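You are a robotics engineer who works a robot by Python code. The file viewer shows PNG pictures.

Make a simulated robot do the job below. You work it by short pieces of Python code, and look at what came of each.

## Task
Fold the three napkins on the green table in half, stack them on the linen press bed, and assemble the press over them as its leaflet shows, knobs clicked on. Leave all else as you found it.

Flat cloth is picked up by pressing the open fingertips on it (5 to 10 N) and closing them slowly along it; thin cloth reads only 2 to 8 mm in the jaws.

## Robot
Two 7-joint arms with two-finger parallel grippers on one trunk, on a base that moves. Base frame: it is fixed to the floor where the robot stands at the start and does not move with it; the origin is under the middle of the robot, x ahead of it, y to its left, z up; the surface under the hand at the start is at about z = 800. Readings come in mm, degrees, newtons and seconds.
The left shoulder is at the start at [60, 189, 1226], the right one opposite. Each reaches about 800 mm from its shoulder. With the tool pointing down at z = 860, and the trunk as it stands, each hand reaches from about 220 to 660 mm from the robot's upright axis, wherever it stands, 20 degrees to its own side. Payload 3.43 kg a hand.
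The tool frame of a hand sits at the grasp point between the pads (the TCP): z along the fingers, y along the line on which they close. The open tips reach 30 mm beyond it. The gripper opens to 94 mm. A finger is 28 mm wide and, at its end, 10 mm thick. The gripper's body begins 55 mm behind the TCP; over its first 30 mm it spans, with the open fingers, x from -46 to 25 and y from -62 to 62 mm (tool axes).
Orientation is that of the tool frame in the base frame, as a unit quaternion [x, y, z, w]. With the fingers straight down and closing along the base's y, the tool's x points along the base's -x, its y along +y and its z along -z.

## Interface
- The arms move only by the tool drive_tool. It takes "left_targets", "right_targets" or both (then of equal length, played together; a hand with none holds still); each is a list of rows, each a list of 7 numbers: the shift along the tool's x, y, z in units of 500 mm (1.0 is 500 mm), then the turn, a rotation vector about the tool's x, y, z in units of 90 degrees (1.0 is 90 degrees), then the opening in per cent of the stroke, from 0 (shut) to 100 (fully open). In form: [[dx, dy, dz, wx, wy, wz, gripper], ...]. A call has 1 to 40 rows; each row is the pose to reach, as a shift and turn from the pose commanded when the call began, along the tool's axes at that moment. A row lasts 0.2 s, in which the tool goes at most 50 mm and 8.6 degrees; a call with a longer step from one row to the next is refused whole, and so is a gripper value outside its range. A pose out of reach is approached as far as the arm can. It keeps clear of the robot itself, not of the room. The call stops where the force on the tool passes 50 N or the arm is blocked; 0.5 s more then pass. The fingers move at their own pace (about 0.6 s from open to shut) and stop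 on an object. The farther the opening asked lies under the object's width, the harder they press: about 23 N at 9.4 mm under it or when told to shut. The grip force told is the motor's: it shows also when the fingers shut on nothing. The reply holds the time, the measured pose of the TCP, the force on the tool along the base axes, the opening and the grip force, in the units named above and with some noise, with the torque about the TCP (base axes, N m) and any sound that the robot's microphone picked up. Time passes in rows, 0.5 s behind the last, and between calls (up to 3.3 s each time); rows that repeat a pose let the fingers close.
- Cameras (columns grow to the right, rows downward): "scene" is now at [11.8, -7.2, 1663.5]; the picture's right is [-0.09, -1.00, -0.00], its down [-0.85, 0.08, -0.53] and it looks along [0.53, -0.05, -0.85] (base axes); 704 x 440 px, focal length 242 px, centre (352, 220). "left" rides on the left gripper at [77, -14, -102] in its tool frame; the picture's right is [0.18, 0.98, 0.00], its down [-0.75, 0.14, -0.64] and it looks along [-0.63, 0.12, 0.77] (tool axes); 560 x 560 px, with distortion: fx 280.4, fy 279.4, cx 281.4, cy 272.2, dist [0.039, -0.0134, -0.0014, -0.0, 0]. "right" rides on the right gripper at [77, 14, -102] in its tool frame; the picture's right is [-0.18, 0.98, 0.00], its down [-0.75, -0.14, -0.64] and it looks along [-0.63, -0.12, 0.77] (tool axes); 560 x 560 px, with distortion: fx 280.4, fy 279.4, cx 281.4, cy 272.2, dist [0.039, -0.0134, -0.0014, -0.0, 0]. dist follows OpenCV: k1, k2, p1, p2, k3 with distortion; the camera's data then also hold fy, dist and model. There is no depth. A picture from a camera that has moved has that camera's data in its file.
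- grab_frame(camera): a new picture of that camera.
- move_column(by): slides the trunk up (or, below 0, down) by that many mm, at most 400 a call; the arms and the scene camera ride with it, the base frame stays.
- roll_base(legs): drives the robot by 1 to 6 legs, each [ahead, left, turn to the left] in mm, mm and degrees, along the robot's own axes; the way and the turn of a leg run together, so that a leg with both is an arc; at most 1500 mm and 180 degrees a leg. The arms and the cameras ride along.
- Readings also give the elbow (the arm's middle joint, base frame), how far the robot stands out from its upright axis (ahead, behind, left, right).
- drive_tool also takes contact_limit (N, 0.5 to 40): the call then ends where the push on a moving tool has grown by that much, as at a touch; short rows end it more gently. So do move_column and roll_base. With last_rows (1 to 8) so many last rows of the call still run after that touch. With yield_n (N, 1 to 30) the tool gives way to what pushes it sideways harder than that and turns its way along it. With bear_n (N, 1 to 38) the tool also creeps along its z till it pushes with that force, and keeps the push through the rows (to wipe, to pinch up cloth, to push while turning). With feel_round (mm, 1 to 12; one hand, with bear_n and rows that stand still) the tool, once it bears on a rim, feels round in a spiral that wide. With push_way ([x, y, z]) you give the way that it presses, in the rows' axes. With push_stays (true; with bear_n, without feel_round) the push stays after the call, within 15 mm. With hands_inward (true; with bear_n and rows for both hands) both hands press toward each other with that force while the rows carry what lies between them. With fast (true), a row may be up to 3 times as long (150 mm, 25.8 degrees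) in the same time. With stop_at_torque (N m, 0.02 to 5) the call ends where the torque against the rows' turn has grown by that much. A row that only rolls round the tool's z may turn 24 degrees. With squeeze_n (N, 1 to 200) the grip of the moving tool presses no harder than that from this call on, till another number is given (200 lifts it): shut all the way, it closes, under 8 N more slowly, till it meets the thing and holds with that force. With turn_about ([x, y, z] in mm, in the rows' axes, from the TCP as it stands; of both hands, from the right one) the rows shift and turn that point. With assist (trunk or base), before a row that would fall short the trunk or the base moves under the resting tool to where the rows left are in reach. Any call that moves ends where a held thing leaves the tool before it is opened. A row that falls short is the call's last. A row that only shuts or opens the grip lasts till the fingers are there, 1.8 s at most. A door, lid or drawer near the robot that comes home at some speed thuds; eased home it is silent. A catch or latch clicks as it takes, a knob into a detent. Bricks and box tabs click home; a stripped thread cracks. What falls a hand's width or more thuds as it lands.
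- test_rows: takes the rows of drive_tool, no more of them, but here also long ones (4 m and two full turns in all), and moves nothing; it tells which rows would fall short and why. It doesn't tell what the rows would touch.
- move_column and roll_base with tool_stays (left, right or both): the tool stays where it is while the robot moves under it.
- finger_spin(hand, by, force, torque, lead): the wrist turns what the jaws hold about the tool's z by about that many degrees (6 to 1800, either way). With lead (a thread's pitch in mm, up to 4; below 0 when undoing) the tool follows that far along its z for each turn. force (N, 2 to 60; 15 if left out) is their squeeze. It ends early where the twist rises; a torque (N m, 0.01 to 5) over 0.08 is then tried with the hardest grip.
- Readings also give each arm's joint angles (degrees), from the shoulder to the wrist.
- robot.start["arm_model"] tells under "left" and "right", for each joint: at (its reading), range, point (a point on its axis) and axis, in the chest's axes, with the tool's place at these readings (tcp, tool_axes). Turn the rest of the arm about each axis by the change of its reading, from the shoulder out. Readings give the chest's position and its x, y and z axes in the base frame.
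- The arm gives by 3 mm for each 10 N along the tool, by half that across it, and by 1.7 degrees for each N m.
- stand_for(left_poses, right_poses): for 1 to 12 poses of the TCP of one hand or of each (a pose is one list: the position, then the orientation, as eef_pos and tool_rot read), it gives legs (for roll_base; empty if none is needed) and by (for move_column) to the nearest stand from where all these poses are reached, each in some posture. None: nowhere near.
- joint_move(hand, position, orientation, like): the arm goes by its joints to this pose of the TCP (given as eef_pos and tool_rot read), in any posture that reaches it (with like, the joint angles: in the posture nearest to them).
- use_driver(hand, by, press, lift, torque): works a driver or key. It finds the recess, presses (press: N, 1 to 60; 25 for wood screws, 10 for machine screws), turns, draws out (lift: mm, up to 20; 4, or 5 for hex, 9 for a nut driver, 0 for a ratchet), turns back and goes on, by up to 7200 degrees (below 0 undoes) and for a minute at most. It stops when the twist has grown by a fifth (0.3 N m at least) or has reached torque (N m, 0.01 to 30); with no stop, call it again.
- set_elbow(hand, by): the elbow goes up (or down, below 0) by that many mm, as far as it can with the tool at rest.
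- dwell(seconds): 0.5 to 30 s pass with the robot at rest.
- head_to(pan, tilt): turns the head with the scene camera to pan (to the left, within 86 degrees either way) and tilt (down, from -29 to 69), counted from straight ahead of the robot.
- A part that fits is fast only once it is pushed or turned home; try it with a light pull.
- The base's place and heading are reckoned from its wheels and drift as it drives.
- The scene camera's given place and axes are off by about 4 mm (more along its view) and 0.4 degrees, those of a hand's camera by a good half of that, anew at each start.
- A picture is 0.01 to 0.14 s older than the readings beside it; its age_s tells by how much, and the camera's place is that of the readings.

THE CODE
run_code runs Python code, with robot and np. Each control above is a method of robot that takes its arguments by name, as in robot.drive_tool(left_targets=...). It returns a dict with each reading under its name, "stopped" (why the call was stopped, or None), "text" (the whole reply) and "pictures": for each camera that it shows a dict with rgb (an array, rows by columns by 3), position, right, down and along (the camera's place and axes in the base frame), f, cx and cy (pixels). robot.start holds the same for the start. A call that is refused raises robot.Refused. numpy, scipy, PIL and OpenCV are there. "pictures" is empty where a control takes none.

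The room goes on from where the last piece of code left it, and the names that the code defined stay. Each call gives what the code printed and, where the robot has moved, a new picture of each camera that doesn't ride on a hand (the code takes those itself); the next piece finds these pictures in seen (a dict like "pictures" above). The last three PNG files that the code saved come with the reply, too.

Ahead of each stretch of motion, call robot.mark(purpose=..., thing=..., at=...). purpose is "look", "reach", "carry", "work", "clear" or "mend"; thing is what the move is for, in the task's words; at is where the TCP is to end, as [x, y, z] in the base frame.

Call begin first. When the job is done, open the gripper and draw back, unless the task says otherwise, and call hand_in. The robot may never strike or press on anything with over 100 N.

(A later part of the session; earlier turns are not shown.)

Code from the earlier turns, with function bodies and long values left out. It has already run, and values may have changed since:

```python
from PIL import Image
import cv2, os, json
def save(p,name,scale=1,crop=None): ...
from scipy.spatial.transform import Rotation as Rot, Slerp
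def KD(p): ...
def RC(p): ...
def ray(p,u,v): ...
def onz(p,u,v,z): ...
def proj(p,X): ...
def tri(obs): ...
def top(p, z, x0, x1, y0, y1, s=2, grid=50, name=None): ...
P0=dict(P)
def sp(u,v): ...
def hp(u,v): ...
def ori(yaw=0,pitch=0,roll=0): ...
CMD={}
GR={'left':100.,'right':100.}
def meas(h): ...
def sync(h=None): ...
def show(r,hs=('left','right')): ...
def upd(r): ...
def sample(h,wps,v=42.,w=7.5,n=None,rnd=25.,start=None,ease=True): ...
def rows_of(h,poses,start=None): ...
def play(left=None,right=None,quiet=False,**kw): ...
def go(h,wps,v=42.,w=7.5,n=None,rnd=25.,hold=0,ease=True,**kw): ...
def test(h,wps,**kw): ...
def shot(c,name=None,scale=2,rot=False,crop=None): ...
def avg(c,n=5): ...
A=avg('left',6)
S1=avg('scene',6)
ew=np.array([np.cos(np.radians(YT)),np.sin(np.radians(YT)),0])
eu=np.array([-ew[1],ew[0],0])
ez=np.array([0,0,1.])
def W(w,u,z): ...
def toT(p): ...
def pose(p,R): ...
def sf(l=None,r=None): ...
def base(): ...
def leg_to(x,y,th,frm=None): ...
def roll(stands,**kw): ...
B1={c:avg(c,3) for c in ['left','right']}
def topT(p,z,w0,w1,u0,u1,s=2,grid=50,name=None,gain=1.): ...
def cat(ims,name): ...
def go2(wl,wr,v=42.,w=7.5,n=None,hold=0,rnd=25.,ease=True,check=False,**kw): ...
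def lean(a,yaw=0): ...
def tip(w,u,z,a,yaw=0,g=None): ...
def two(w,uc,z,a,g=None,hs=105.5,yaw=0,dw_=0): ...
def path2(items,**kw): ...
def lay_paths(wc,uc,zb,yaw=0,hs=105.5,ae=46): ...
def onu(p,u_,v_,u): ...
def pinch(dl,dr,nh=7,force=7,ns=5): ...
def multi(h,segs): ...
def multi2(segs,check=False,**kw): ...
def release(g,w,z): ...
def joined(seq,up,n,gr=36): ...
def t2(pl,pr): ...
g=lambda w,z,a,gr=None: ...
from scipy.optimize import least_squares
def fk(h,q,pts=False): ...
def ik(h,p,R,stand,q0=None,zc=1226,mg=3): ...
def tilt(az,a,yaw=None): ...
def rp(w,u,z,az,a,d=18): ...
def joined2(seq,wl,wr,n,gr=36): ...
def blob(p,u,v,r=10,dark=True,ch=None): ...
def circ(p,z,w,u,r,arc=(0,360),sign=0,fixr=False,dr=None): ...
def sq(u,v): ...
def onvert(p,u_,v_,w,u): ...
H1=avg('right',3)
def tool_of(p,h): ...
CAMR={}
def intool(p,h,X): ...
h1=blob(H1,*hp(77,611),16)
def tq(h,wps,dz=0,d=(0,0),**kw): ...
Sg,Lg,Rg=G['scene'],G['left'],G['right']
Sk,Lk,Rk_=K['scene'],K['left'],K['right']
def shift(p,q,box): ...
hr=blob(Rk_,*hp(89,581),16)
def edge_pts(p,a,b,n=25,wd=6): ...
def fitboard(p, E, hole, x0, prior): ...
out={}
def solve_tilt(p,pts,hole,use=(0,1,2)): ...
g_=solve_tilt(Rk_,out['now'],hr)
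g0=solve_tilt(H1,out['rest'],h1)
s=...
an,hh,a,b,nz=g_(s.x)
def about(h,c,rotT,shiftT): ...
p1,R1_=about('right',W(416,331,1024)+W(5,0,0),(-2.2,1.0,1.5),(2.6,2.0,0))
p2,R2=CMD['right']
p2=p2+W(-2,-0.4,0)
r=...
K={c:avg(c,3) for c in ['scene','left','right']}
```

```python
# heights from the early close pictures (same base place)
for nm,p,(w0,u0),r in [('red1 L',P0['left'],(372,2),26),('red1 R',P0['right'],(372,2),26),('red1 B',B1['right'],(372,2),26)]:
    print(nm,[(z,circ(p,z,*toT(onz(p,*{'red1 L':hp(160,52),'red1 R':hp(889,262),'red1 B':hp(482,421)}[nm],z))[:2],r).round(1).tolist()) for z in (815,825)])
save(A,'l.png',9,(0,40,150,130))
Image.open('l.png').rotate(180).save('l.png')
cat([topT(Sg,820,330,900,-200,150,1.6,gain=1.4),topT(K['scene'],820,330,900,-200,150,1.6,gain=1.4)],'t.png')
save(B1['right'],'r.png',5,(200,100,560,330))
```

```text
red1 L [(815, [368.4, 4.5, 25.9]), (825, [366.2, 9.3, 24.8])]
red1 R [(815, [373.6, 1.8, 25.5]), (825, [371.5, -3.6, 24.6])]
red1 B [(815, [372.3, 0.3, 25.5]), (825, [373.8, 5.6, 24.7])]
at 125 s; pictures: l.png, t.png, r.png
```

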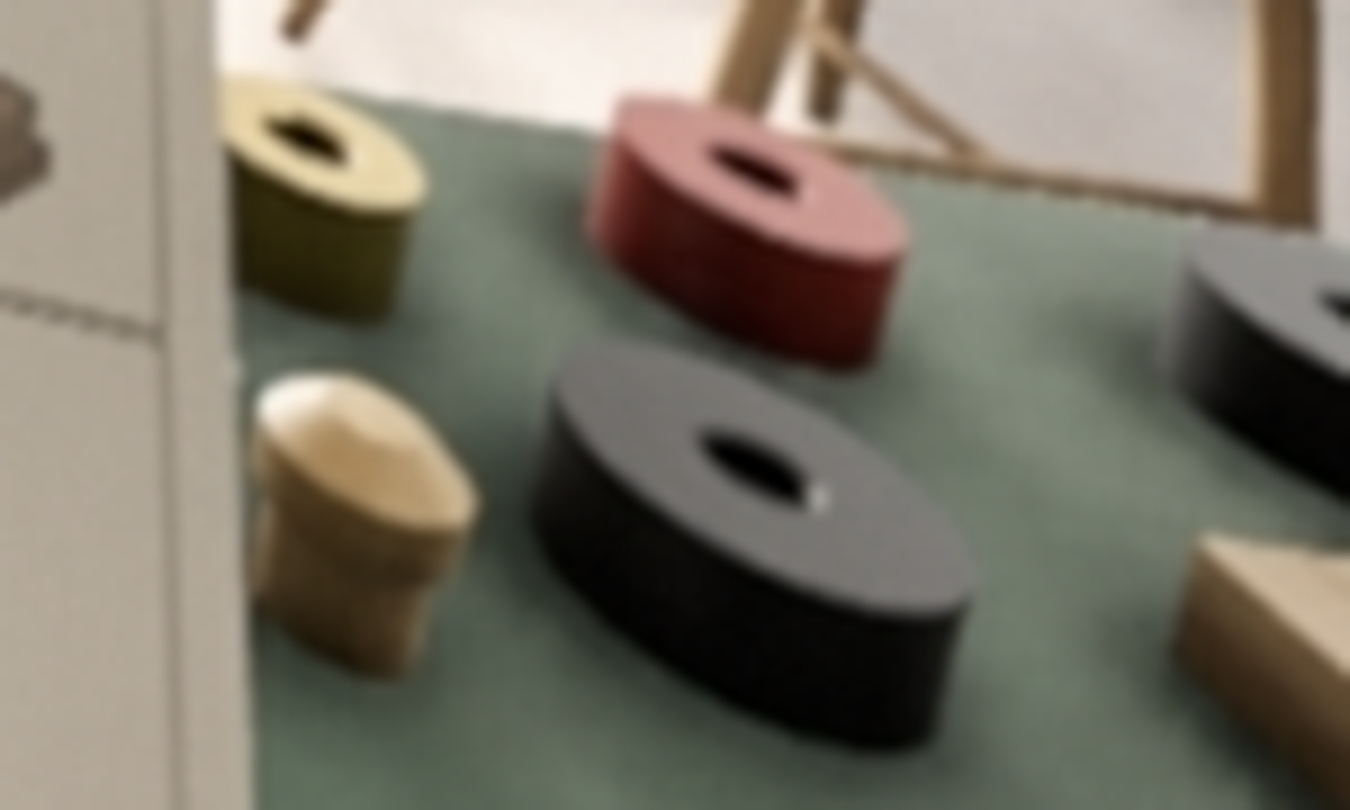

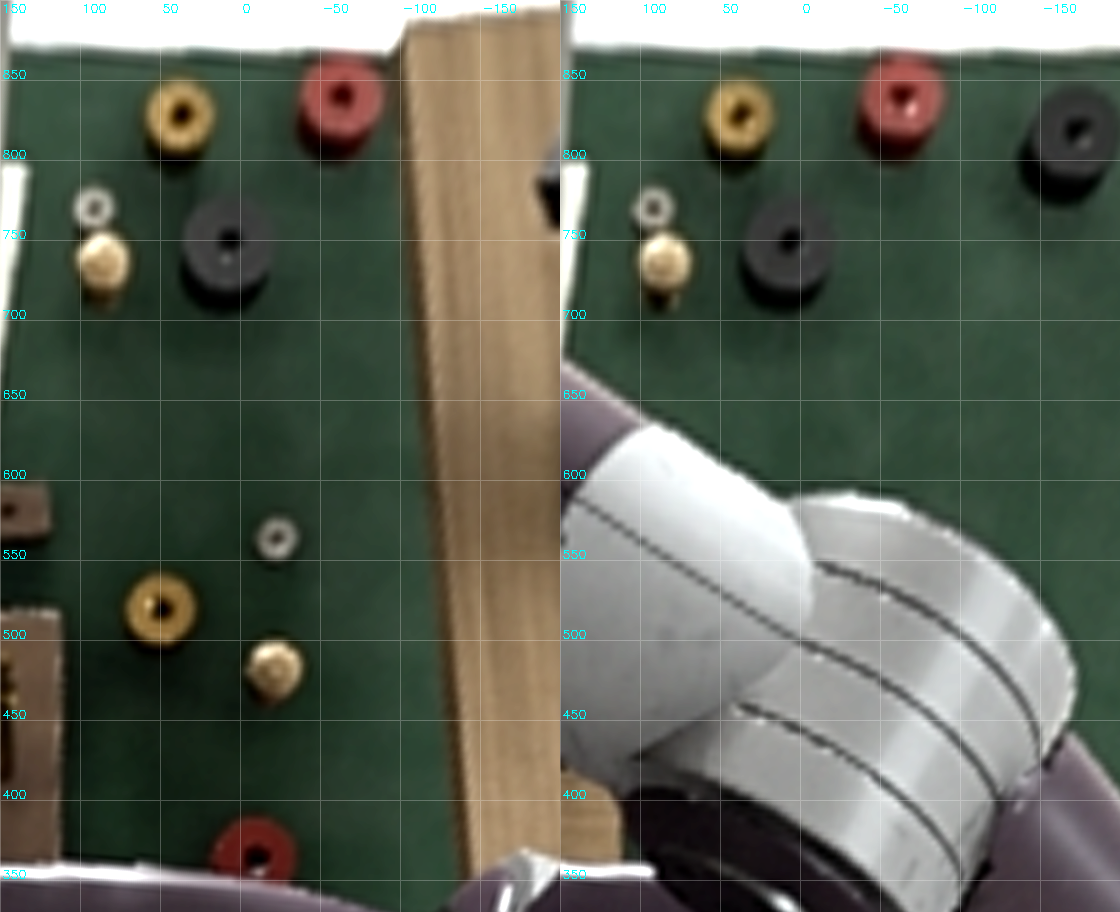

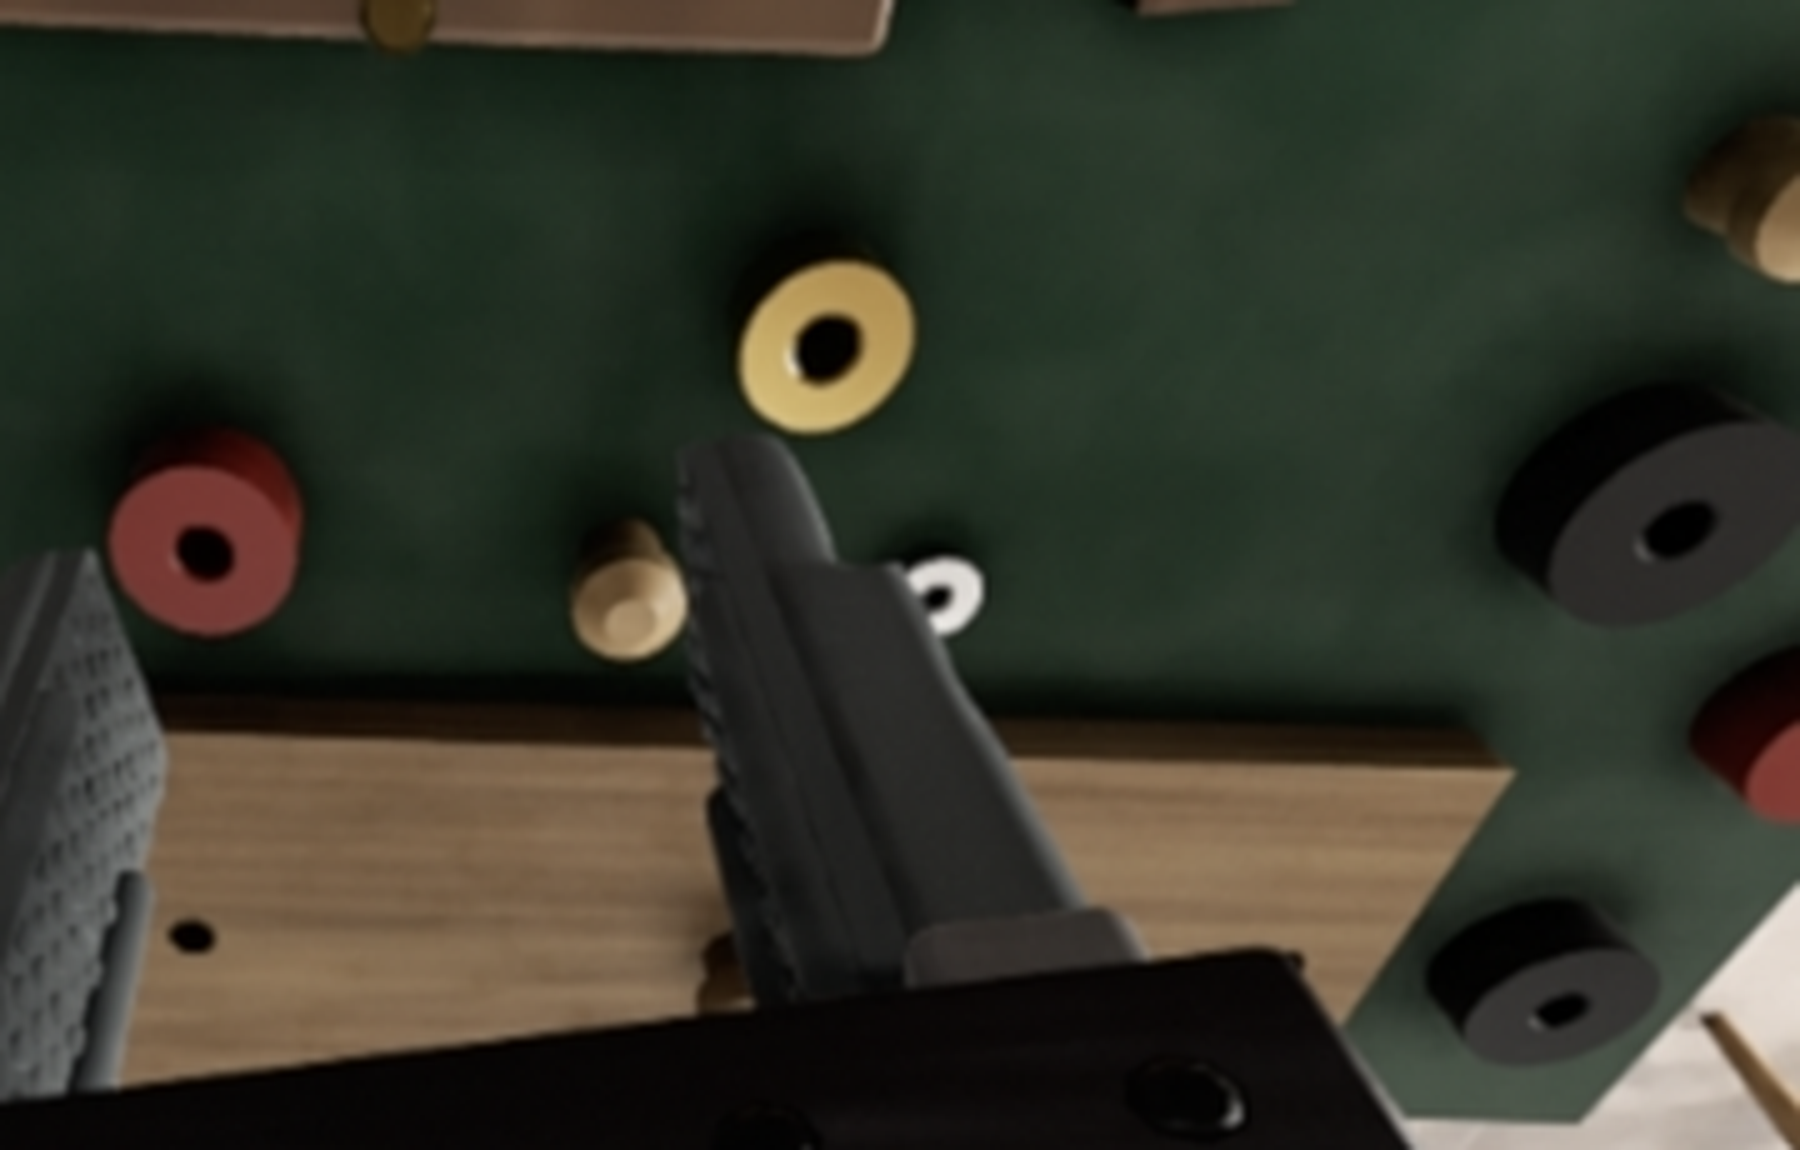

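```python
def ap(u,v): return (150-u/9-.5+0.0,130-v/9-.5)
def height(p,topxy,botxy,zt=797):
    b=onz(p,*botxy,zt);bt=toT(b);return onvert(p,*topxy,bt[0],bt[1])[2]-zt
for n,t_,b_ in [('black',(905,617),(885,748)),('red',(860,262),(843,370)),('yel',(385,214),(368,323)),('knob rim',(420,530),(385,680)),('board',(1205,540),(1176,648))]:
    print(n,round(height(A,ap(*t_),ap(*b_)),1))
PT={}
for n,p,z,w_,u_,r in [('blk1',Sg,821,748,6,29),('blk2',K['scene'],821,818,-172,29),('red2',Sg,821,839,-64,26),('yel2',Sg,821,828,37,22),('yel1',Sg,821,519,49,22),('wh1',Sg,809,569,-25,13),('wh2',Sg,809,779,90,13),('knob1',Sg,830,477,-20,16),('knob2',Sg,830,728,85,16)]:
    c=circ(p,z,w_,u_,r,dr=2.5,fixr=True);PT[n]=[c[0]+3.5,c[1]-2,r,z+(5 if 'knob' in n else 0)];print(n,c)
PT['red1']=[368,-11,26,821]
ROD={'R':[421,146.5],'L':[422.5,516.2]}
# leaflet corners by triangulation
tl=tri([(Sg,223.5,155.5),(S1,*sp(768,86))]) 
print('leaflet foot R',toT(onz(Sg,340.3,233.5,797)),'foot L',toT(onz(Sg,237,229.5,797)),[toT(onz(Sg,340.5,160.3,z)) for z in (1060,1080,1100)],toT(onz(Sg,223.5,155.5,1080)))
def boxpts(x,y,z,st=7):
    g=np.meshgrid(*[np.linspace(a,b,max(2,int(abs(b-a)/st)+1)) for a,b in (x,y,z)],indexing='ij');return np.stack([q.ravel() for q in g],1)
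def handpts(h,o):
    s=-1 if h=='left' else 1;L_=[]
    for sg in (1,-1):
        L_+=[boxpts((-14,14),(sg*o/2,sg*(o/2+10)),(10,30),4),boxpts((-14,14),(sg*o/2,sg*(o/2+17)),(-55,10),6)]
    L_+=[boxpts((-46,25),(-62,62),(-85,-55),6),boxpts((-48,27),(-55,55),(-135,-85),9),boxpts((68,102),(s*14-17,s*14+17),(-130,-96),6)]
    a=np.linspace(0,6.283,20,endpoint=False)
    for z in range(-255,-130,12): L_.append(np.stack([46*np.cos(a),46*np.sin(a),np.full(20,z)],1))
    return np.concatenate(L_)
Mt=np.stack([ew,eu,ez],1)
def clear(h,p,R,o,skip=(),show_=3):
    Q=(R.apply(handpts(h,o))+p)@Mt;D={}
    def cyl(w,u,r,z1):
        a=np.hypot(Q[:,0]-w,Q[:,1]-u)-r;b=Q[:,2]-z1;return np.where((a<0)&(b<0),np.maximum(a,b),np.hypot(np.maximum(a,0),np.maximum(b,0))).min()
    def box(c,ax,hf):
        q=np.abs((Q-c)@np.array(ax).T)-hf;return (np.linalg.norm(np.maximum(q,0),axis=1)+np.minimum(q.max(1),0)).min()
    for n,v in PT.items():
        if n not in skip: D[n]=cyl(*v)
    for n,v in ROD.items(): D['rod'+n]=min(cyl(*v,7,958),cyl(*v,4,1001))
    D['table']=Q[:,2].min()-798.5
    D['board']=box(np.array([422,331,827]),np.eye(3),np.array([102,220,29]));D['bknob']=cyl(422,331,16,893)
    a=np.radians(-7.5);e1=np.array([-np.sin(a),np.cos(a),0]);n_=np.array([np.cos(a),np.sin(a),0]);up=n_*np.sin(np.radians(25))+np.array([0,0,np.cos(np.radians(25))])
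    D['leaflet']=box(np.array([632,160,797])+e1*207+up*158,[e1,up,np.cross(e1,up)],np.array([207,158,4]))
    if 'bar' not in skip: D['bar']=box(np.array([573,329,806]),[[np.cos(.088),np.sin(.088),0],[-np.sin(.088),np.cos(.088),0],[0,0,1]],np.array([16,208,8]))
    return sorted([(round(float(v),1),k) for k,v in D.items() if k not in skip])[:show_]
RING=np.array([-3.5,0,26.])
def gp(w,u,z,az,a=30,off=RING):
    R=tilt(az,a);return W(w,u,z)-R.apply(off),R
st=(135.9,159.3,-.2)
for h,n,azs,o in [('left','blk1',(-20,-10,0,10),72),('right','blk2',(15,25,35),74),('right','red2',(25,35,45),68),('right','yel2',(35,45,55),60),('left','yel1',(10,25,40),60),('left','red1',(185,200,215),68)]:
    for az in azs:
        P_=gp(PT[n][0],PT[n][1],811,az)
        print(h,n,az,clear(h,*P_,o,skip=(n,'table')),[(lambda q,e:(q.round().astype(int).tolist(),round(float(e),1)))(*ik(h,*P_,st,zc=zc)) for zc in (1146,)])
```

```text
black 22.4
red 22.6
yel 22.6
knob rim 26.7
board 20.8
blk1 [746.9   7.1  29. ]
blk2 [ 815.4 -172.1   29. ]
red2 [842.1 -64.2  26. ]
yel2 [826.9  37.5  22. ]
yel1 [518.4  49.5  22. ]
wh1 [568.7 -25.5  13. ]
wh2 [779.3  90.4  13. ]
knob1 [478.5 -20.1  16. ]
knob2 [730.3  86.   16. ]
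leaflet foot R [624.9 156.8 797. ] foot L [681.3 580.2 797. ] [array([ 769.4,  136.1, 1060. ]), array([ 748.8,  136.6, 1080. ]), array([ 728.2,  137.1, 1100. ])] [ 807.   533.3 1080. ]
left blk1 -20 [(6.3, 'knob2'), (26.6, 'yel2'), (29.2, 'wh2')] [([-34, 75, 12, 42, -19, 22, -150], 0.0)]
left blk1 -10 [(6.2, 'knob2'), (29.3, 'wh2'), (34.3, 'yel2')] [([-36, 78, 10, 39, -28, 28, -132], 0.0)]
left blk1 0 [(9.9, 'knob2'), (28.3, 'wh2'), (41.0, 'yel2')] [([-38, 83, 6, 35, -31, 36, -120], 0.0)]
left blk1 10 [(11.6, 'knob2'), (30.1, 'wh2'), (47.8, 'yel2')] [([-39, 93, -2, 26, -31, 47, -113], 0.0)]
right blk2 15 [(36.2, 'red2'), (107.8, 'blk1'), (135.2, 'yel2')] [([18, 76, 12, 42, 34, 30, 119], 0.0)]
right blk2 25 [(39.8, 'red2'), (109.2, 'blk1'), (138.5, 'yel2')] [([20, 81, 7, 36, 35, 38, 110], 0.0)]
right blk2 35 [(45.5, 'red2'), (109.6, 'blk1'), (141.0, 'yel2')] [([21, 91, -1, 28, 33, 50, 105], 0.0)]
right red2 25 [(30.9, 'blk2'), (32.9, 'yel2'), (35.3, 'blk1')] [([9, 81, 8, 37, 31, 33, 123], 0.0)]
right red2 35 [(33.9, 'yel2'), (35.5, 'blk1'), (35.6, 'blk2')] [([10, 88, 2, 30, 32, 42, 114], 0.0)]
right red2 45 [(36.5, 'yel2'), (37.8, 'blk1'), (38.9, 'blk2')] [([11, 103, -12, 20, -150, -55, -71], 4.2)]
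right yel2 35 [(16.1, 'wh2'), (26.1, 'red2'), (31.8, 'blk1')] [([0, 76, 12, 42, 35, 30, 117], 0.0)]
right yel2 45 [(18.1, 'wh2'), (27.1, 'blk1'), (27.6, 'red2')] [([1, 81, 8, 36, 35, 39, 109], 0.0)]
right yel2 55 [(17.2, 'wh2'), (20.6, 'blk1'), (31.4, 'red2')] [([3, 91, -1, 27, 33, 50, 103], 0.0)]
left yel1 10 [(12.1, 'knob1'), (16.0, 'board'), (34.6, 'wh1')] [([-56, 42, 37, 82, -80, 28, -38], 0.0)]
left yel1 25 [(17.9, 'board'), (20.6, 'knob1'), (36.5, 'wh1')] [([-57, 47, 34, 77, -61, 34, -43], 0.0)]
left yel1 40 [(21.8, 'board'), (24.9, 'knob1'), (32.2, 'wh1')] [([-57, 52, 30, 71, -47, 43, -44], 0.0)]
left red1 185 [(31.6, 'knob1'), (53.6, 'board'), (70.8, 'yel1')] [([-51, 53, 29, 69, 32, 52, 31], 0.0)]
left red1 200 [(26.8, 'knob1'), (37.4, 'board'), (61.8, 'rodR')] [([-49, 49, 32, 75, 42, 45, 34], 0.0)]
left red1 215 [(24.9, 'knob1'), (26.7, 'board'), (39.0, 'rodR')] [([-48, 44, 35, 81, 55, 37, 33], 0.0)]
at 125 s; pictures: none, as the robot has not moved
```

```python
def pathclear(h,ps,skip=(),dz=0):
    D={}
    for i,(p,R,g_) in enumerate(ps):
        for v,k in clear(h,p+dz*ez,R,g_*.94,skip,20):
            if k not in D or v<D[k][0]: D[k]=(v,i)
    return sorted([(v,k,i) for k,(v,i) in D.items()])[:4]
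def handgap(pl,pr):
    from scipy.spatial import cKDTree
    N=max(len(pl),len(pr));pl=pl+[pl[-1]]*(N-len(pl));pr=pr+[pr[-1]]*(N-len(pr))
    return round(min(cKDTree(a[1].apply(handpts('left',a[2]*.94)[::3])+a[0]).query(b[1].apply(handpts('right',b[2]*.94)[::3])+b[0])[0].min() for a,b in zip(pl,pr)))
def t2(pl,pr):
    N=max(len(pl),len(pr));pl=pl+[pl[-1]]*(N-len(pl));pr=pr+[pr[-1]]*(N-len(pr))
    if N>40: ix=np.linspace(0,N-1,40).astype(int);pl=[pl[i] for i in ix];pr=[pr[i] for i in ix]
    return robot.test_rows(left_targets=rows_of('left',pl),right_targets=rows_of('right',pr))['text']
p,R=CMD['right']
rel=[(p-3*ez,R,0),(p-3*ez,R,55)]
GR['right']=55
pr=rel+sample('right',[(p+55*ez,R,60),(W(520,220,1010),tilt(140,5),70),(*gp(660,-30,960,75,22),79),(*gp(*PT['blk2'][:2],906,22),79)],start=rel[-1][:2],v=42,w=8)
GR['right']=0
pl=[CMD['left']+(GR['left'],)]*7+sample('left',[(*gp(520,440,1060,70,10),77),(*gp(620,180,1000,25,25),77),(*gp(*PT['blk1'][:2],906,2),77)],v=40,w=7)
print(len(pl),len(pr),t2(pl,pr));print(pathclear('left',pl),pathclear('right',pr,skip=('bknob','board')),handgap(pl,pr))
for h,w_,u_,az in [('right',*ROD['R'],120),('left',*ROD['L'],120),('left',*ROD['L'],300)]:
    for z in (1022,875):
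        P_=gp(w_,u_,z,az);print(h,az,z,(lambda q,e:(q.round().astype(int).tolist(),round(float(e),1)))(*ik(h,*P_,st,zc=1156)),clear(h,*P_,58))
```

```text
26 24 every row is in reach
[(20.8, 'leaflet', 21), (60.7, 'rodL', 9), (64.8, 'knob2', 25), (76.7, 'blk1', 25)] [(60.5, 'table', 1), (66.0, 'rodR', 7), (76.8, 'blk2', 23), (79.3, 'leaflet', 12)] 79
right 120 1022 ([-16, 2, 30, 115, 40, 49, 44], 0.0) [(28.6, 'rodR'), (157.3, 'board'), (191.2, 'bknob')]
right 120 875 ([-16, 24, 41, 108, 63, 33, 15], 0.0) [(8.9, 'rodR'), (10.3, 'board'), (67.8, 'table')]
left 120 1022 ([14, 2, 30, 116, -39, 49, -43], 0.0) [(28.6, 'rodL'), (157.3, 'board'), (189.4, 'bknob')]
left 120 875 ([14, 24, 41, 108, -62, 33, -14], 0.0) [(8.9, 'rodL'), (10.3, 'board'), (67.8, 'table')]
left 300 1022 ([57, 14, 13, 121, 34, 52, 37], 0.0) [(28.6, 'rodL'), (157.3, 'board'), (191.7, 'bknob')]
left 300 875 ([57, 26, 39, 104, 48, 36, 17], 0.0) [(8.9, 'rodL'), (10.3, 'board'), (67.8, 'table')]
at 125 s; pictures: scene
```

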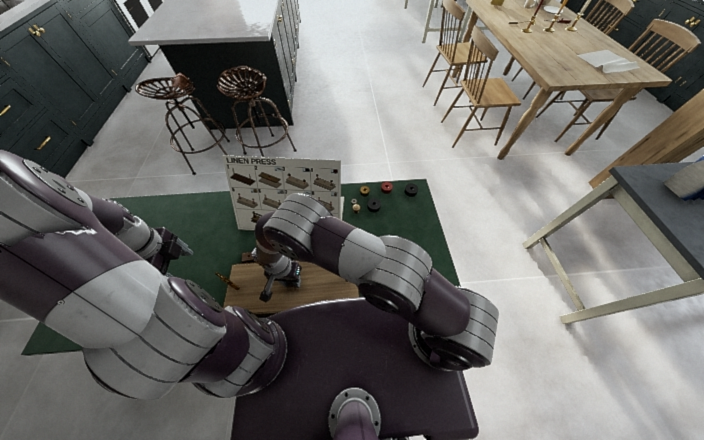

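```python
pl=[CMD['left']+(GR['left'],)]*7+sample('left',[(*gp(510,440,1060,70,10),77),(*gp(585,130,1000,25,25),77),(*gp(*PT['blk1'][:2],906,2),77)],v=42,w=7)
t=t2(pl,pr);print(len(pl),len(pr),t,pathclear('left',pl),handgap(pl,pr))
if 'every row' in t:
    robot.mark(purpose='clear',thing='press board',at=(p+55*ez).tolist())
    play(right=pr[:2],quiet=True)
    robot.mark(purpose='reach',thing='black rings',at=pr[-1][0].tolist())
    play(pl[2:],pr[2:])
    K={c:avg(c,3) for c in ['scene','left','right']}
    save(K['left'],'l.png',1.5);save(K['right'],'r.png',1.5)
```

```text
26 24 every row is in reach [(44.1, 'leaflet', 22), (60.7, 'rodL', 9), (64.8, 'knob2', 25), (76.7, 'blk1', 25)] 79
t 131.5 stopped: None
  left [ 717.  -191.4  929.7] ypr [166.7 -30.2  -0.3] F [0.2, 0.5, -0.9] T [-0.04, -0.07, -0.05] w 71.0 g 0.1 q [-38, 78, 9, 38, -34, 36, -116]
  right [ 735.4 -385.2  928.1] ypr [-173.3  -30.4   -0.5] F [-1.1, -0.5, 0.5] T [0.03, -0.1, 0.02] w 75.2 g 0.1 q [20, 78, 2, 51, 39, 33, 108]
  | left joints allow a turn about the tool's z of: [50.0, -290.0]
  | right joints allow a turn about the tool's z of: [60.0, -290.0]
at 132 s; pictures: scene, l.png, r.png
```

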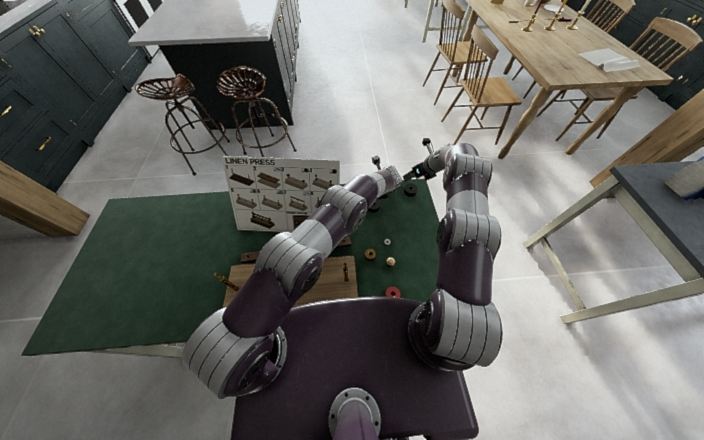

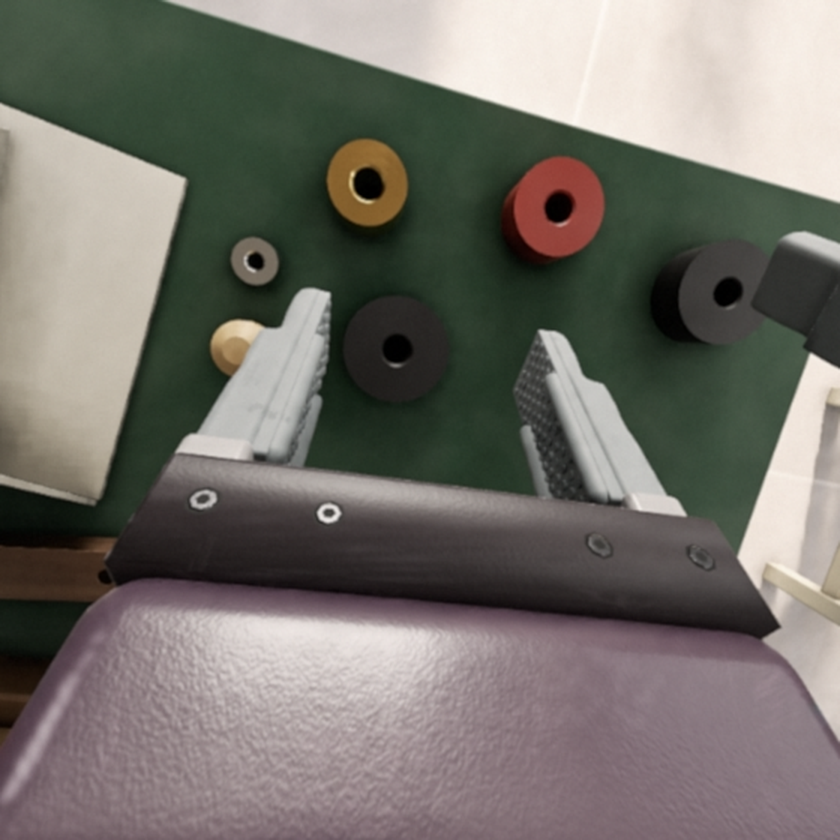

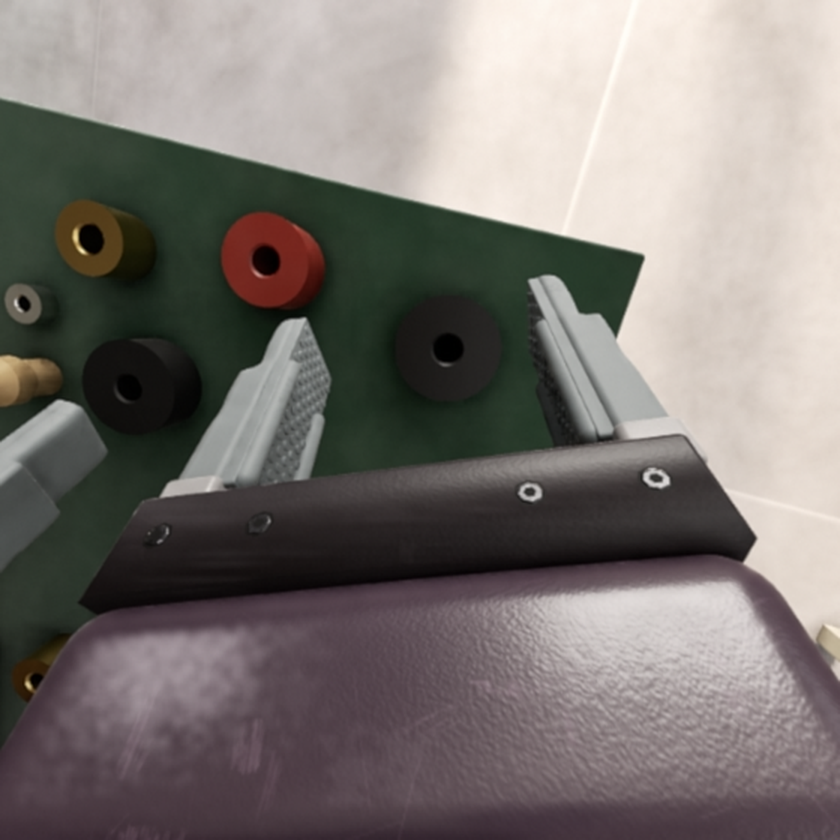

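```python
im=np.concatenate([np.array(Image.fromarray(K[h]['rgb']).crop(b).resize((480,480),Image.BICUBIC)) for h,b in [('left',(195,180,235,220)),('left',(340,205,380,245)),('right',(180,200,220,240)),('right',(340,170,380,210))]],1)
for h,k,b,sg,o in [('left',0,(195,180),-1,71.0),('left',1,(340,205),1,71.0),('right',2,(180,200),-1,75.2),('right',3,(340,170),1,75.2)]:
    t,R=tool_of(K[h],h)
    for x in (14,-14):
        q=proj(K[h],t+R.apply([x,sg*o/2,30]))[0];cv2.circle(im,(int(k*480+(q[0]-b[0]+.5)*12),int((q[1]-b[1]+.5)*12)),4,(255,0,0),-1)
Image.fromarray(im).save('t.png')
for h in ('left','right'):
    for n in ('blk1','blk2','red2','yel2','wh2'):
        z=808 if n=='wh2' else 819
        c=circ(K[h],z,PT[n][0],PT[n][1],PT[n][2]);hc=circ(K[h],z,c[0],c[1],4.7 if n=='wh2' else 8);print(h,n,c,hc)
```

```text
left blk1 [749.   11.2  29.6] [749.7  10.9   7.7]
left blk2 [ 816.9 -169.9   29.1] [ 817.7 -170.1    7.7]
left red2 [840.7 -61.1  25.1] [840.8 -60.8   7.4]
left yel2 [829.8  41.4  20.6] [829.7  41.    7.3]
left wh2 [777.8  91.1   8.1] [780.9  94.7   3.9]
right blk1 [753.7   3.5  28.9] [754.3   2.7   7.5]
right blk2 [ 820.7 -177.7   29.4] [ 821.4 -178.     7.8]
right red2 [844.7 -67.7  25.1] [844.9 -68.7   7.6]
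right yel2 [833.9  34.   20.3] [834.2  32.7   7.5]
right wh2 [786.4  83.9  12.1] [786.9  83.1   3.7]
at 132 s; pictures: t.png
```

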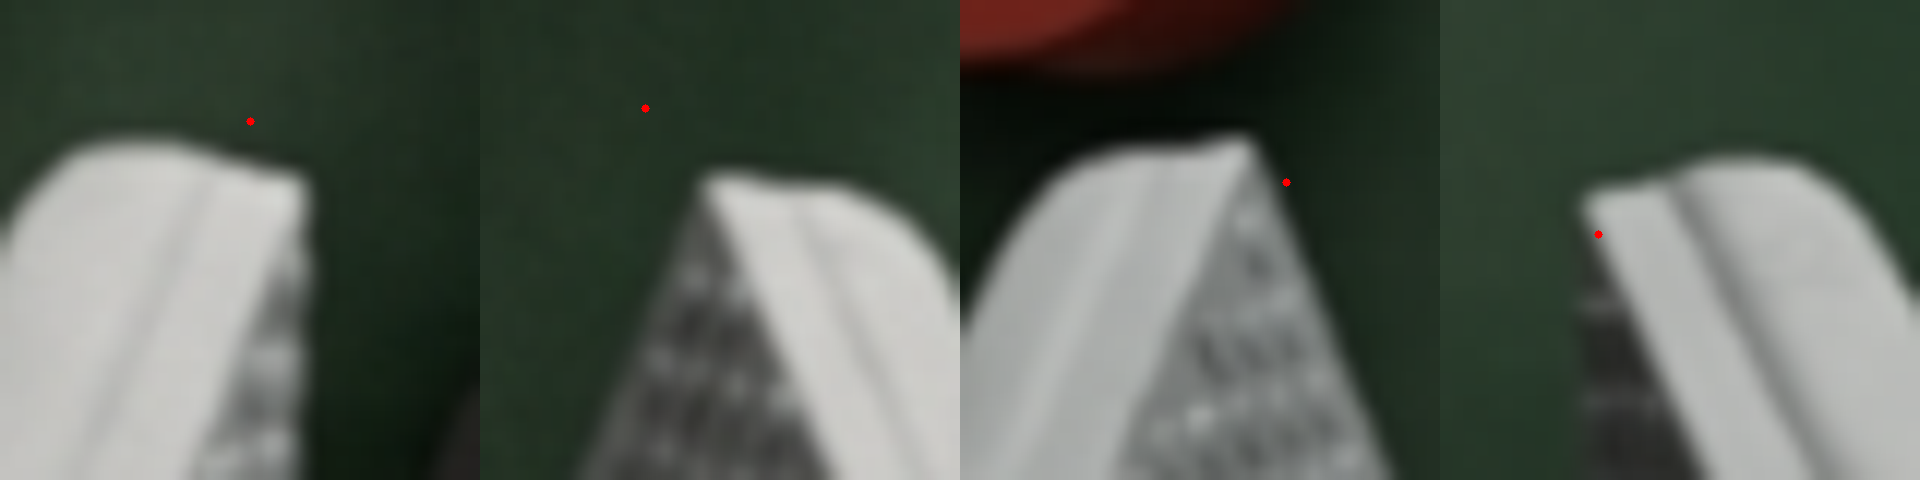

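```python
DC={'left':(2.4,2.6),'right':(-1.05,-1.7)}
def fixcam(p,h):
    q=dict(p);q['told']=np.array(p['position']);q['position']=q['told']-DC[h][0]*np.array(p['right'])-DC[h][1]*np.array(p['down']);return q
def hand(h,n=3): return fixcam(avg(h,n),h)
def tool_of(p,h):
    s=-1 if h=='left' else 1
    R=RC(p)@CAMR[h].T
    return np.array(p.get('told',p['position']))-R@np.array([77,14*s,-102.]),Rot.from_matrix(R)
def ring_at(p,z,w,u,r,rh=7.7):
    c=circ(p,z,w,u,r);c=circ(p,z,c[0],c[1],c[2]);hc=circ(p,z,c[0],c[1],rh)
    return c,hc
OWN={'left':{},'right':{}}
for h in OWN:
    q=fixcam(K[h],h)
    for n in ('blk1','blk2','red2','yel2'):
        OWN[h][n]=ring_at(q,819,PT[n][0],PT[n][1]+(5 if h=='left' else -4),PT[n][2]-.5)[0]
print(OWN)
robot.mark(purpose='reach',thing='black rings',at=(CMD['right'][0]-70*ez).tolist())
r=upd(robot.move_column(by=-70));sync();show(r);print(r['chest position'])
K={h:hand(h) for h in ('left','right')}
for h,n in (('left','blk1'),('right','blk2')):
    print(h,[ (z,ring_at(K[h],z,*OWN[h][n])) for z in (816,819,822)])
save(K['left'],'l.png',1.5);save(K['right'],'r.png',1.5)
```

```text
{'left': {'blk1': array([751.1,  14. ,  29.5]), 'blk2': array([ 818.8, -166.6,   29. ]), 'red2': array([842.5, -58.1,  25. ]), 'yel2': array([831.7,  44.1,  20.6])}, 'right': {'blk1': array([752.2,   2.3,  29. ]), 'blk2': array([ 819.3, -179.1,   29.4]), 'red2': array([843.3, -69.1,  25.1]), 'yel2': array([832.5,  32.7,  20.4])}}
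t 133.0 stopped: None
  left [ 717.1 -191.1  860.5] ypr [166.7 -30.2  -0.3] F [0.3, 0.3, -0.8] T [-0.02, -0.06, -0.05] w 71.0 g 0.0 q [-38, 78, 10, 37, -33, 36, -116]
  right [ 735.7 -384.6  859.4] ypr [-173.3  -30.5   -0.5] F [-0.6, 0.3, 0.5] T [-0.06, -0.04, -0.02] w 75.2 g 0.0 q [20, 78, 2, 50, 39, 33, 108]
[176.9, 113.4, 1157.2]
left [(816, (array([751.1,  13.2,  30.2]), array([751.7,  12.7,   8.1]))), (819, (array([751.2,  13.4,  29.7]), array([751.9,  12.9,   7.9]))), (822, (array([751.3,  13.6,  29.1]), array([752. ,  13.1,   7.8])))]
right [(816, (array([ 818.2, -178.5,   30.2]), array([ 819.1, -178.5,    8.4]))), (819, (array([ 818.4, -178.6,   29.6]), array([ 819.3, -178.6,    8.2]))), (822, (array([ 818.6, -178.8,   29.1]), array([ 819.4, -178.8,    8.1])))]
at 133 s; pictures: scene, l.png, r.png
```

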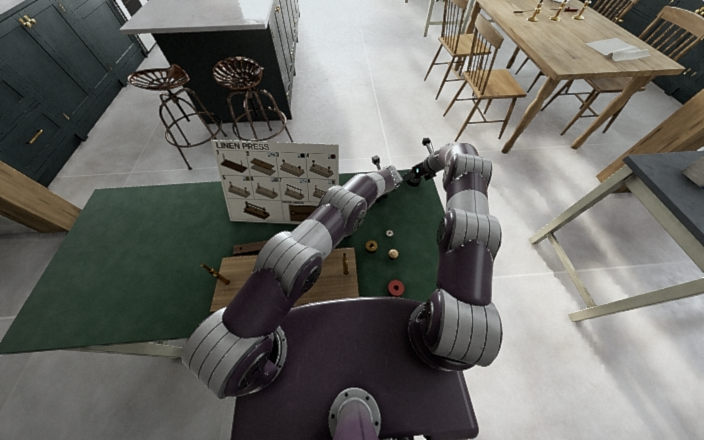

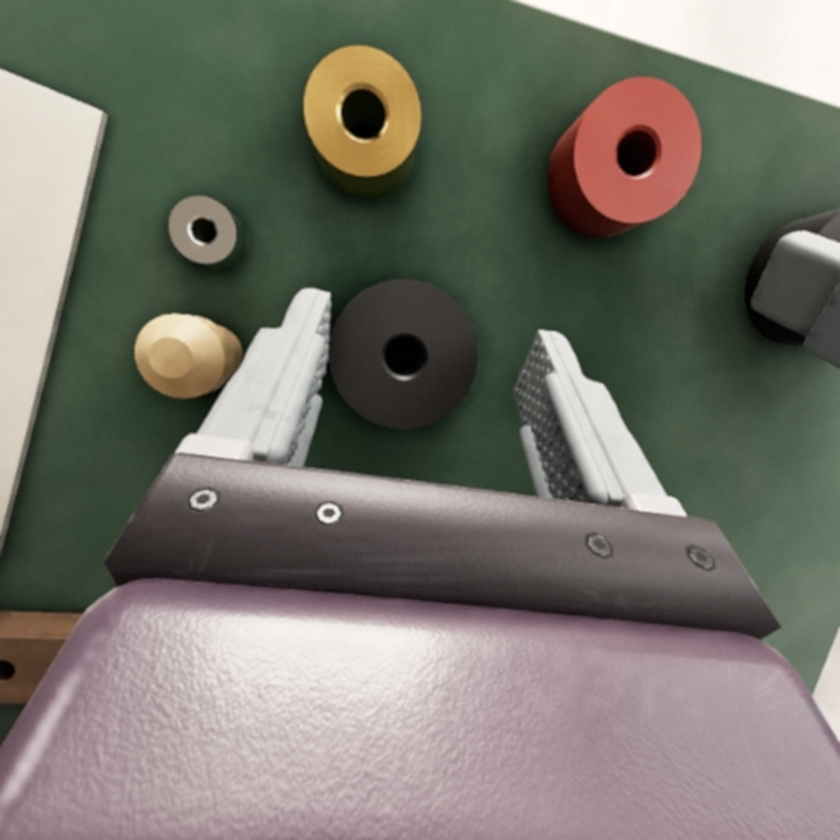

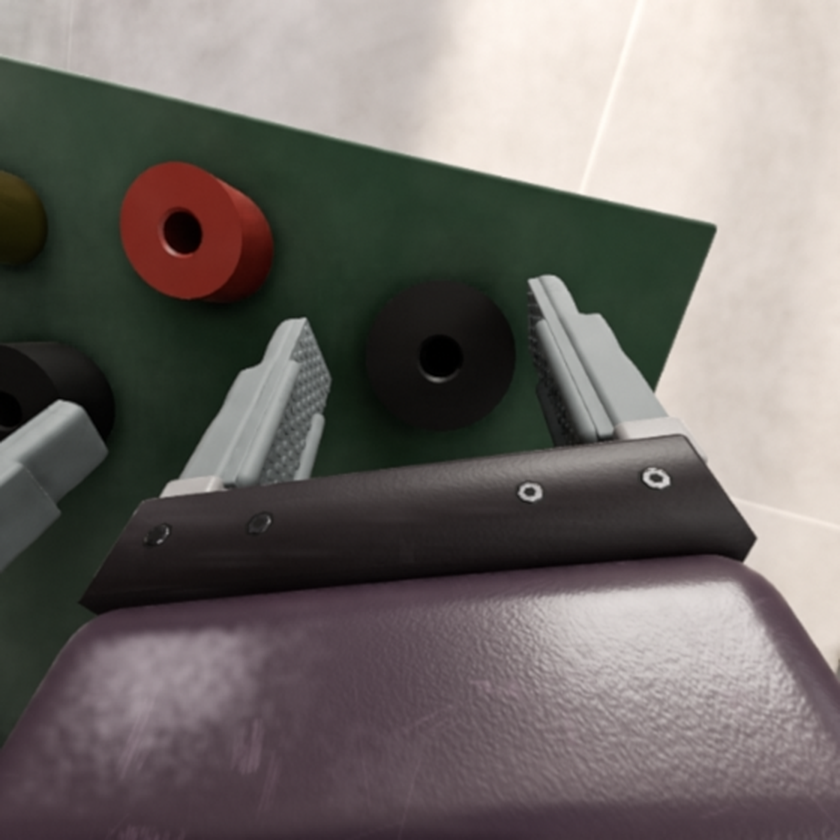

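```python
def grasp_rows(w,u,z0,z1,az,o,a=30,off=RING):
    zs=[z0-3,(z0+z1)/2-2,z1+2,z1]
    return [gp(w,u,z,az,a,off)+(o,) for z in zs]+[gp(w,u,z1,az,a,off)+(0,)]*2
pl=grasp_rows(751.2,13.4,837,811.5,2,77);pr=grasp_rows(818.5,-178.7,837,811.5,22,79)
robot.mark(purpose='reach',thing='black rings',at=pr[-1][0].tolist())
play(pl,pr)
K={h:hand(h) for h in ('left','right')}
save(K['left'],'l.png',3,(130,120,430,330));save(K['right'],'r.png',3,(130,120,430,330))
def inhand(p,h,z,w,u,r):
    c,hc=ring_at(p,z,w,u,r);return c,hc,intool(p,h,W(hc[0],hc[1],z))
for h,a_ in (('left',(751,13,29.4)),('right',(818.5,-178.7,29.4))): print(h,inhand(K[h],h,821,*a_))
```

```text
t 135.1 stopped: None
  left [ 718.5 -183.1  835.4] ypr [166.5 -29.8   0.1] F [-1.2, 2.0, 2.2] T [-0.15, -0.05, -0.09] w 56.6 g 22.9 q [-37, 80, 11, 36, -34, 34, -115]
  right [ 732.  -389.3  834. ] ypr [-173.3  -30.     0.1] F [0.0, -1.1, 0.8] T [-0.01, -0.08, -0.02] w 57.6 g 22.7 q [20, 81, 2, 47, 39, 32, 107]
  | left joints allow a turn about the tool's z of: [60.0, -290.0]
  | right joints allow a turn about the tool's z of: [60.0, -290.0]
left (array([751.3,  13.4,  29.3]), array([752.2,  13.2,   8.1]), array([ 1.9,  0.6, 18.8]))
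right (array([ 818.2, -178.4,   29.4]), array([ 818.2, -178.5,    7.7]), array([ 2.1, -0.5, 15.9]))
at 135 s; pictures: scene, l.png, r.png
```

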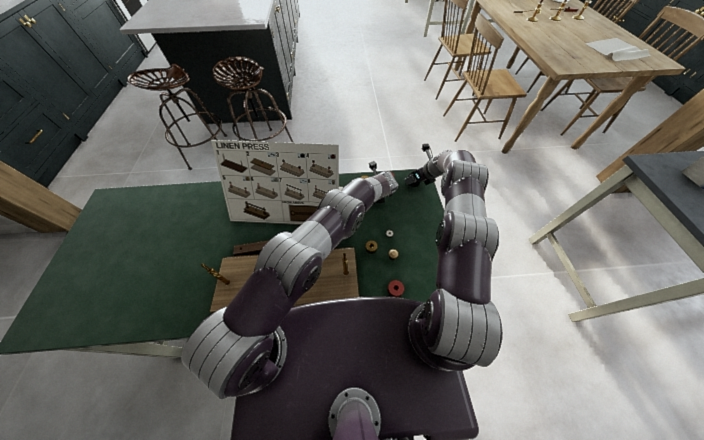

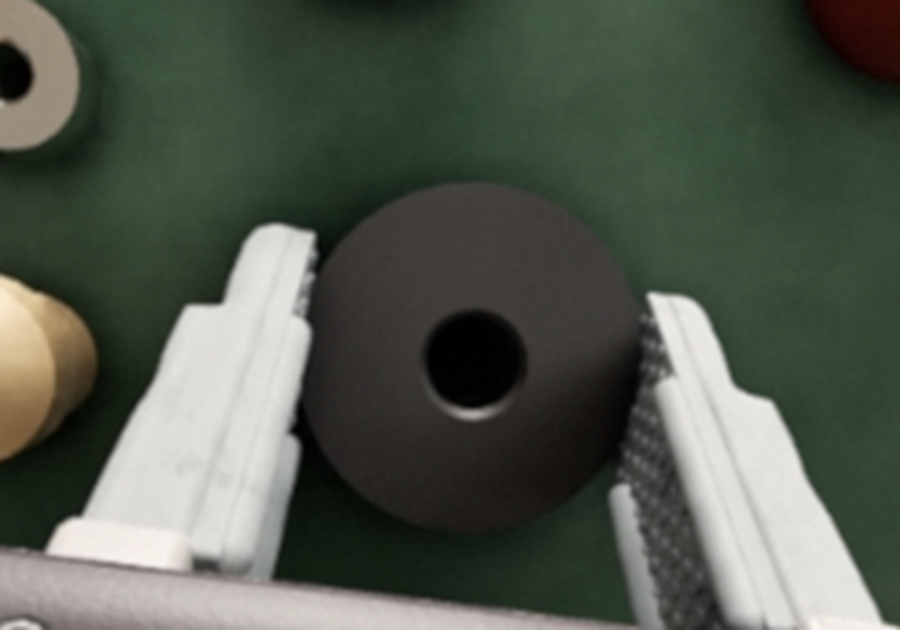

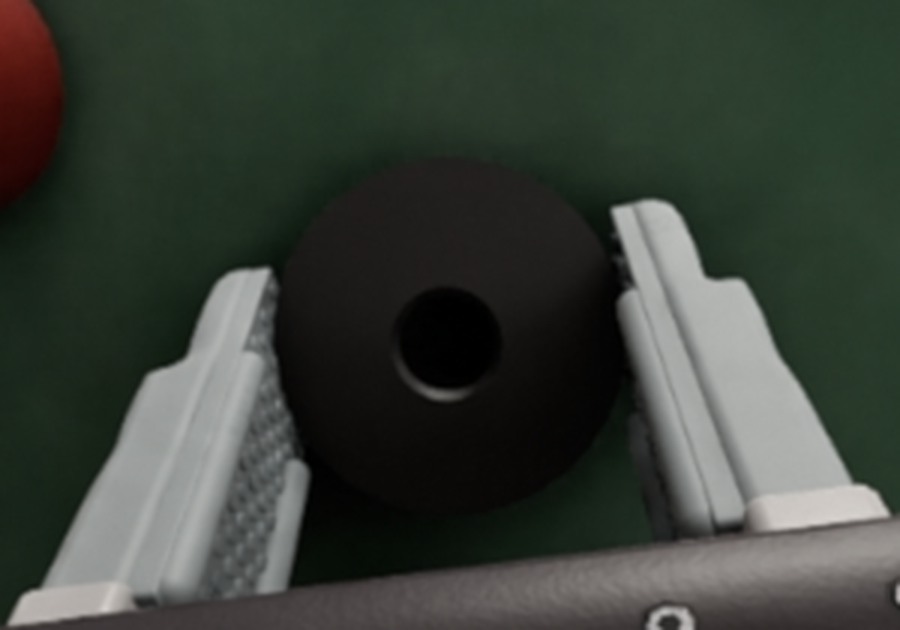

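```python
def lift0(h,d=40): p,R=CMD[h];return (p+d*ez,R,0)
pl=sample('left',[lift0('left',55),gp(590,120,965,30)+(0,),gp(490,380,1020,85)+(0,),gp(*ROD['L'],1026,120)+(0,)],v=40,w=7,rnd=30)
pr=[CMD['right']+(0,)]*2+sample('right',[lift0('right',45),gp(640,-110,930,55)+(0,),gp(480,70,1020,102)+(0,),gp(*ROD['R'],1026,120)+(0,)],v=38,w=7,rnd=30)
t=t2(pl,pr);print(len(pl),len(pr),t)
f58=lambda ps:[(a,b,62) for a,b,c in ps]
print(pathclear('left',f58(pl),skip=('blk1','table')),pathclear('right',f58(pr),skip=('blk2','table')),handgap(pl,pr))
if 'every row' in t:
    robot.mark(purpose='carry',thing='black rings',at=pl[-1][0].tolist())
    play(pl,pr)
    PT.pop('blk1');PT.pop('blk2')
    K={h:hand(h) for h in ('left','right')}
    save(K['left'],'l.png',4,(150,120,430,330));save(K['right'],'r.png',4,(150,120,430,330))
```

```text
21 19 every row is in reach
[(10.3, 'knob2', 0), (30.7, 'rodL', 20), (37.3, 'wh2', 0), (42.5, 'leaflet', 4)] [(30.7, 'rodR', 18), (48.4, 'red2', 0), (111.4, 'blk1', 5), (126.5, 'wh1', 8)] 91
t 140.6 stopped: None
  left [ 548.   377.8 1048.3] ypr [-75.8 -29.6  -0.5] F [1.3, -0.7, -3.8] T [0.0, 0.13, 0.06] w 56.6 g 23.0 q [15, -3, 38, 111, -38, 50, -46]
  right [ 447.6   22.3 1046.9] ypr [-75.6 -29.8  -0.3] F [-0.6, 0.1, -4.0] T [-0.09, -0.1, -0.04] w 57.6 g 23.0 q [-16, 5, 24, 120, 42, 47, 43]
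  | left joints allow a turn about the tool's z of: [130.0, -220.0]
  | right joints allow a turn about the tool's z of: [130.0, -220.0]
at 141 s; pictures: scene, l.png, r.png
```

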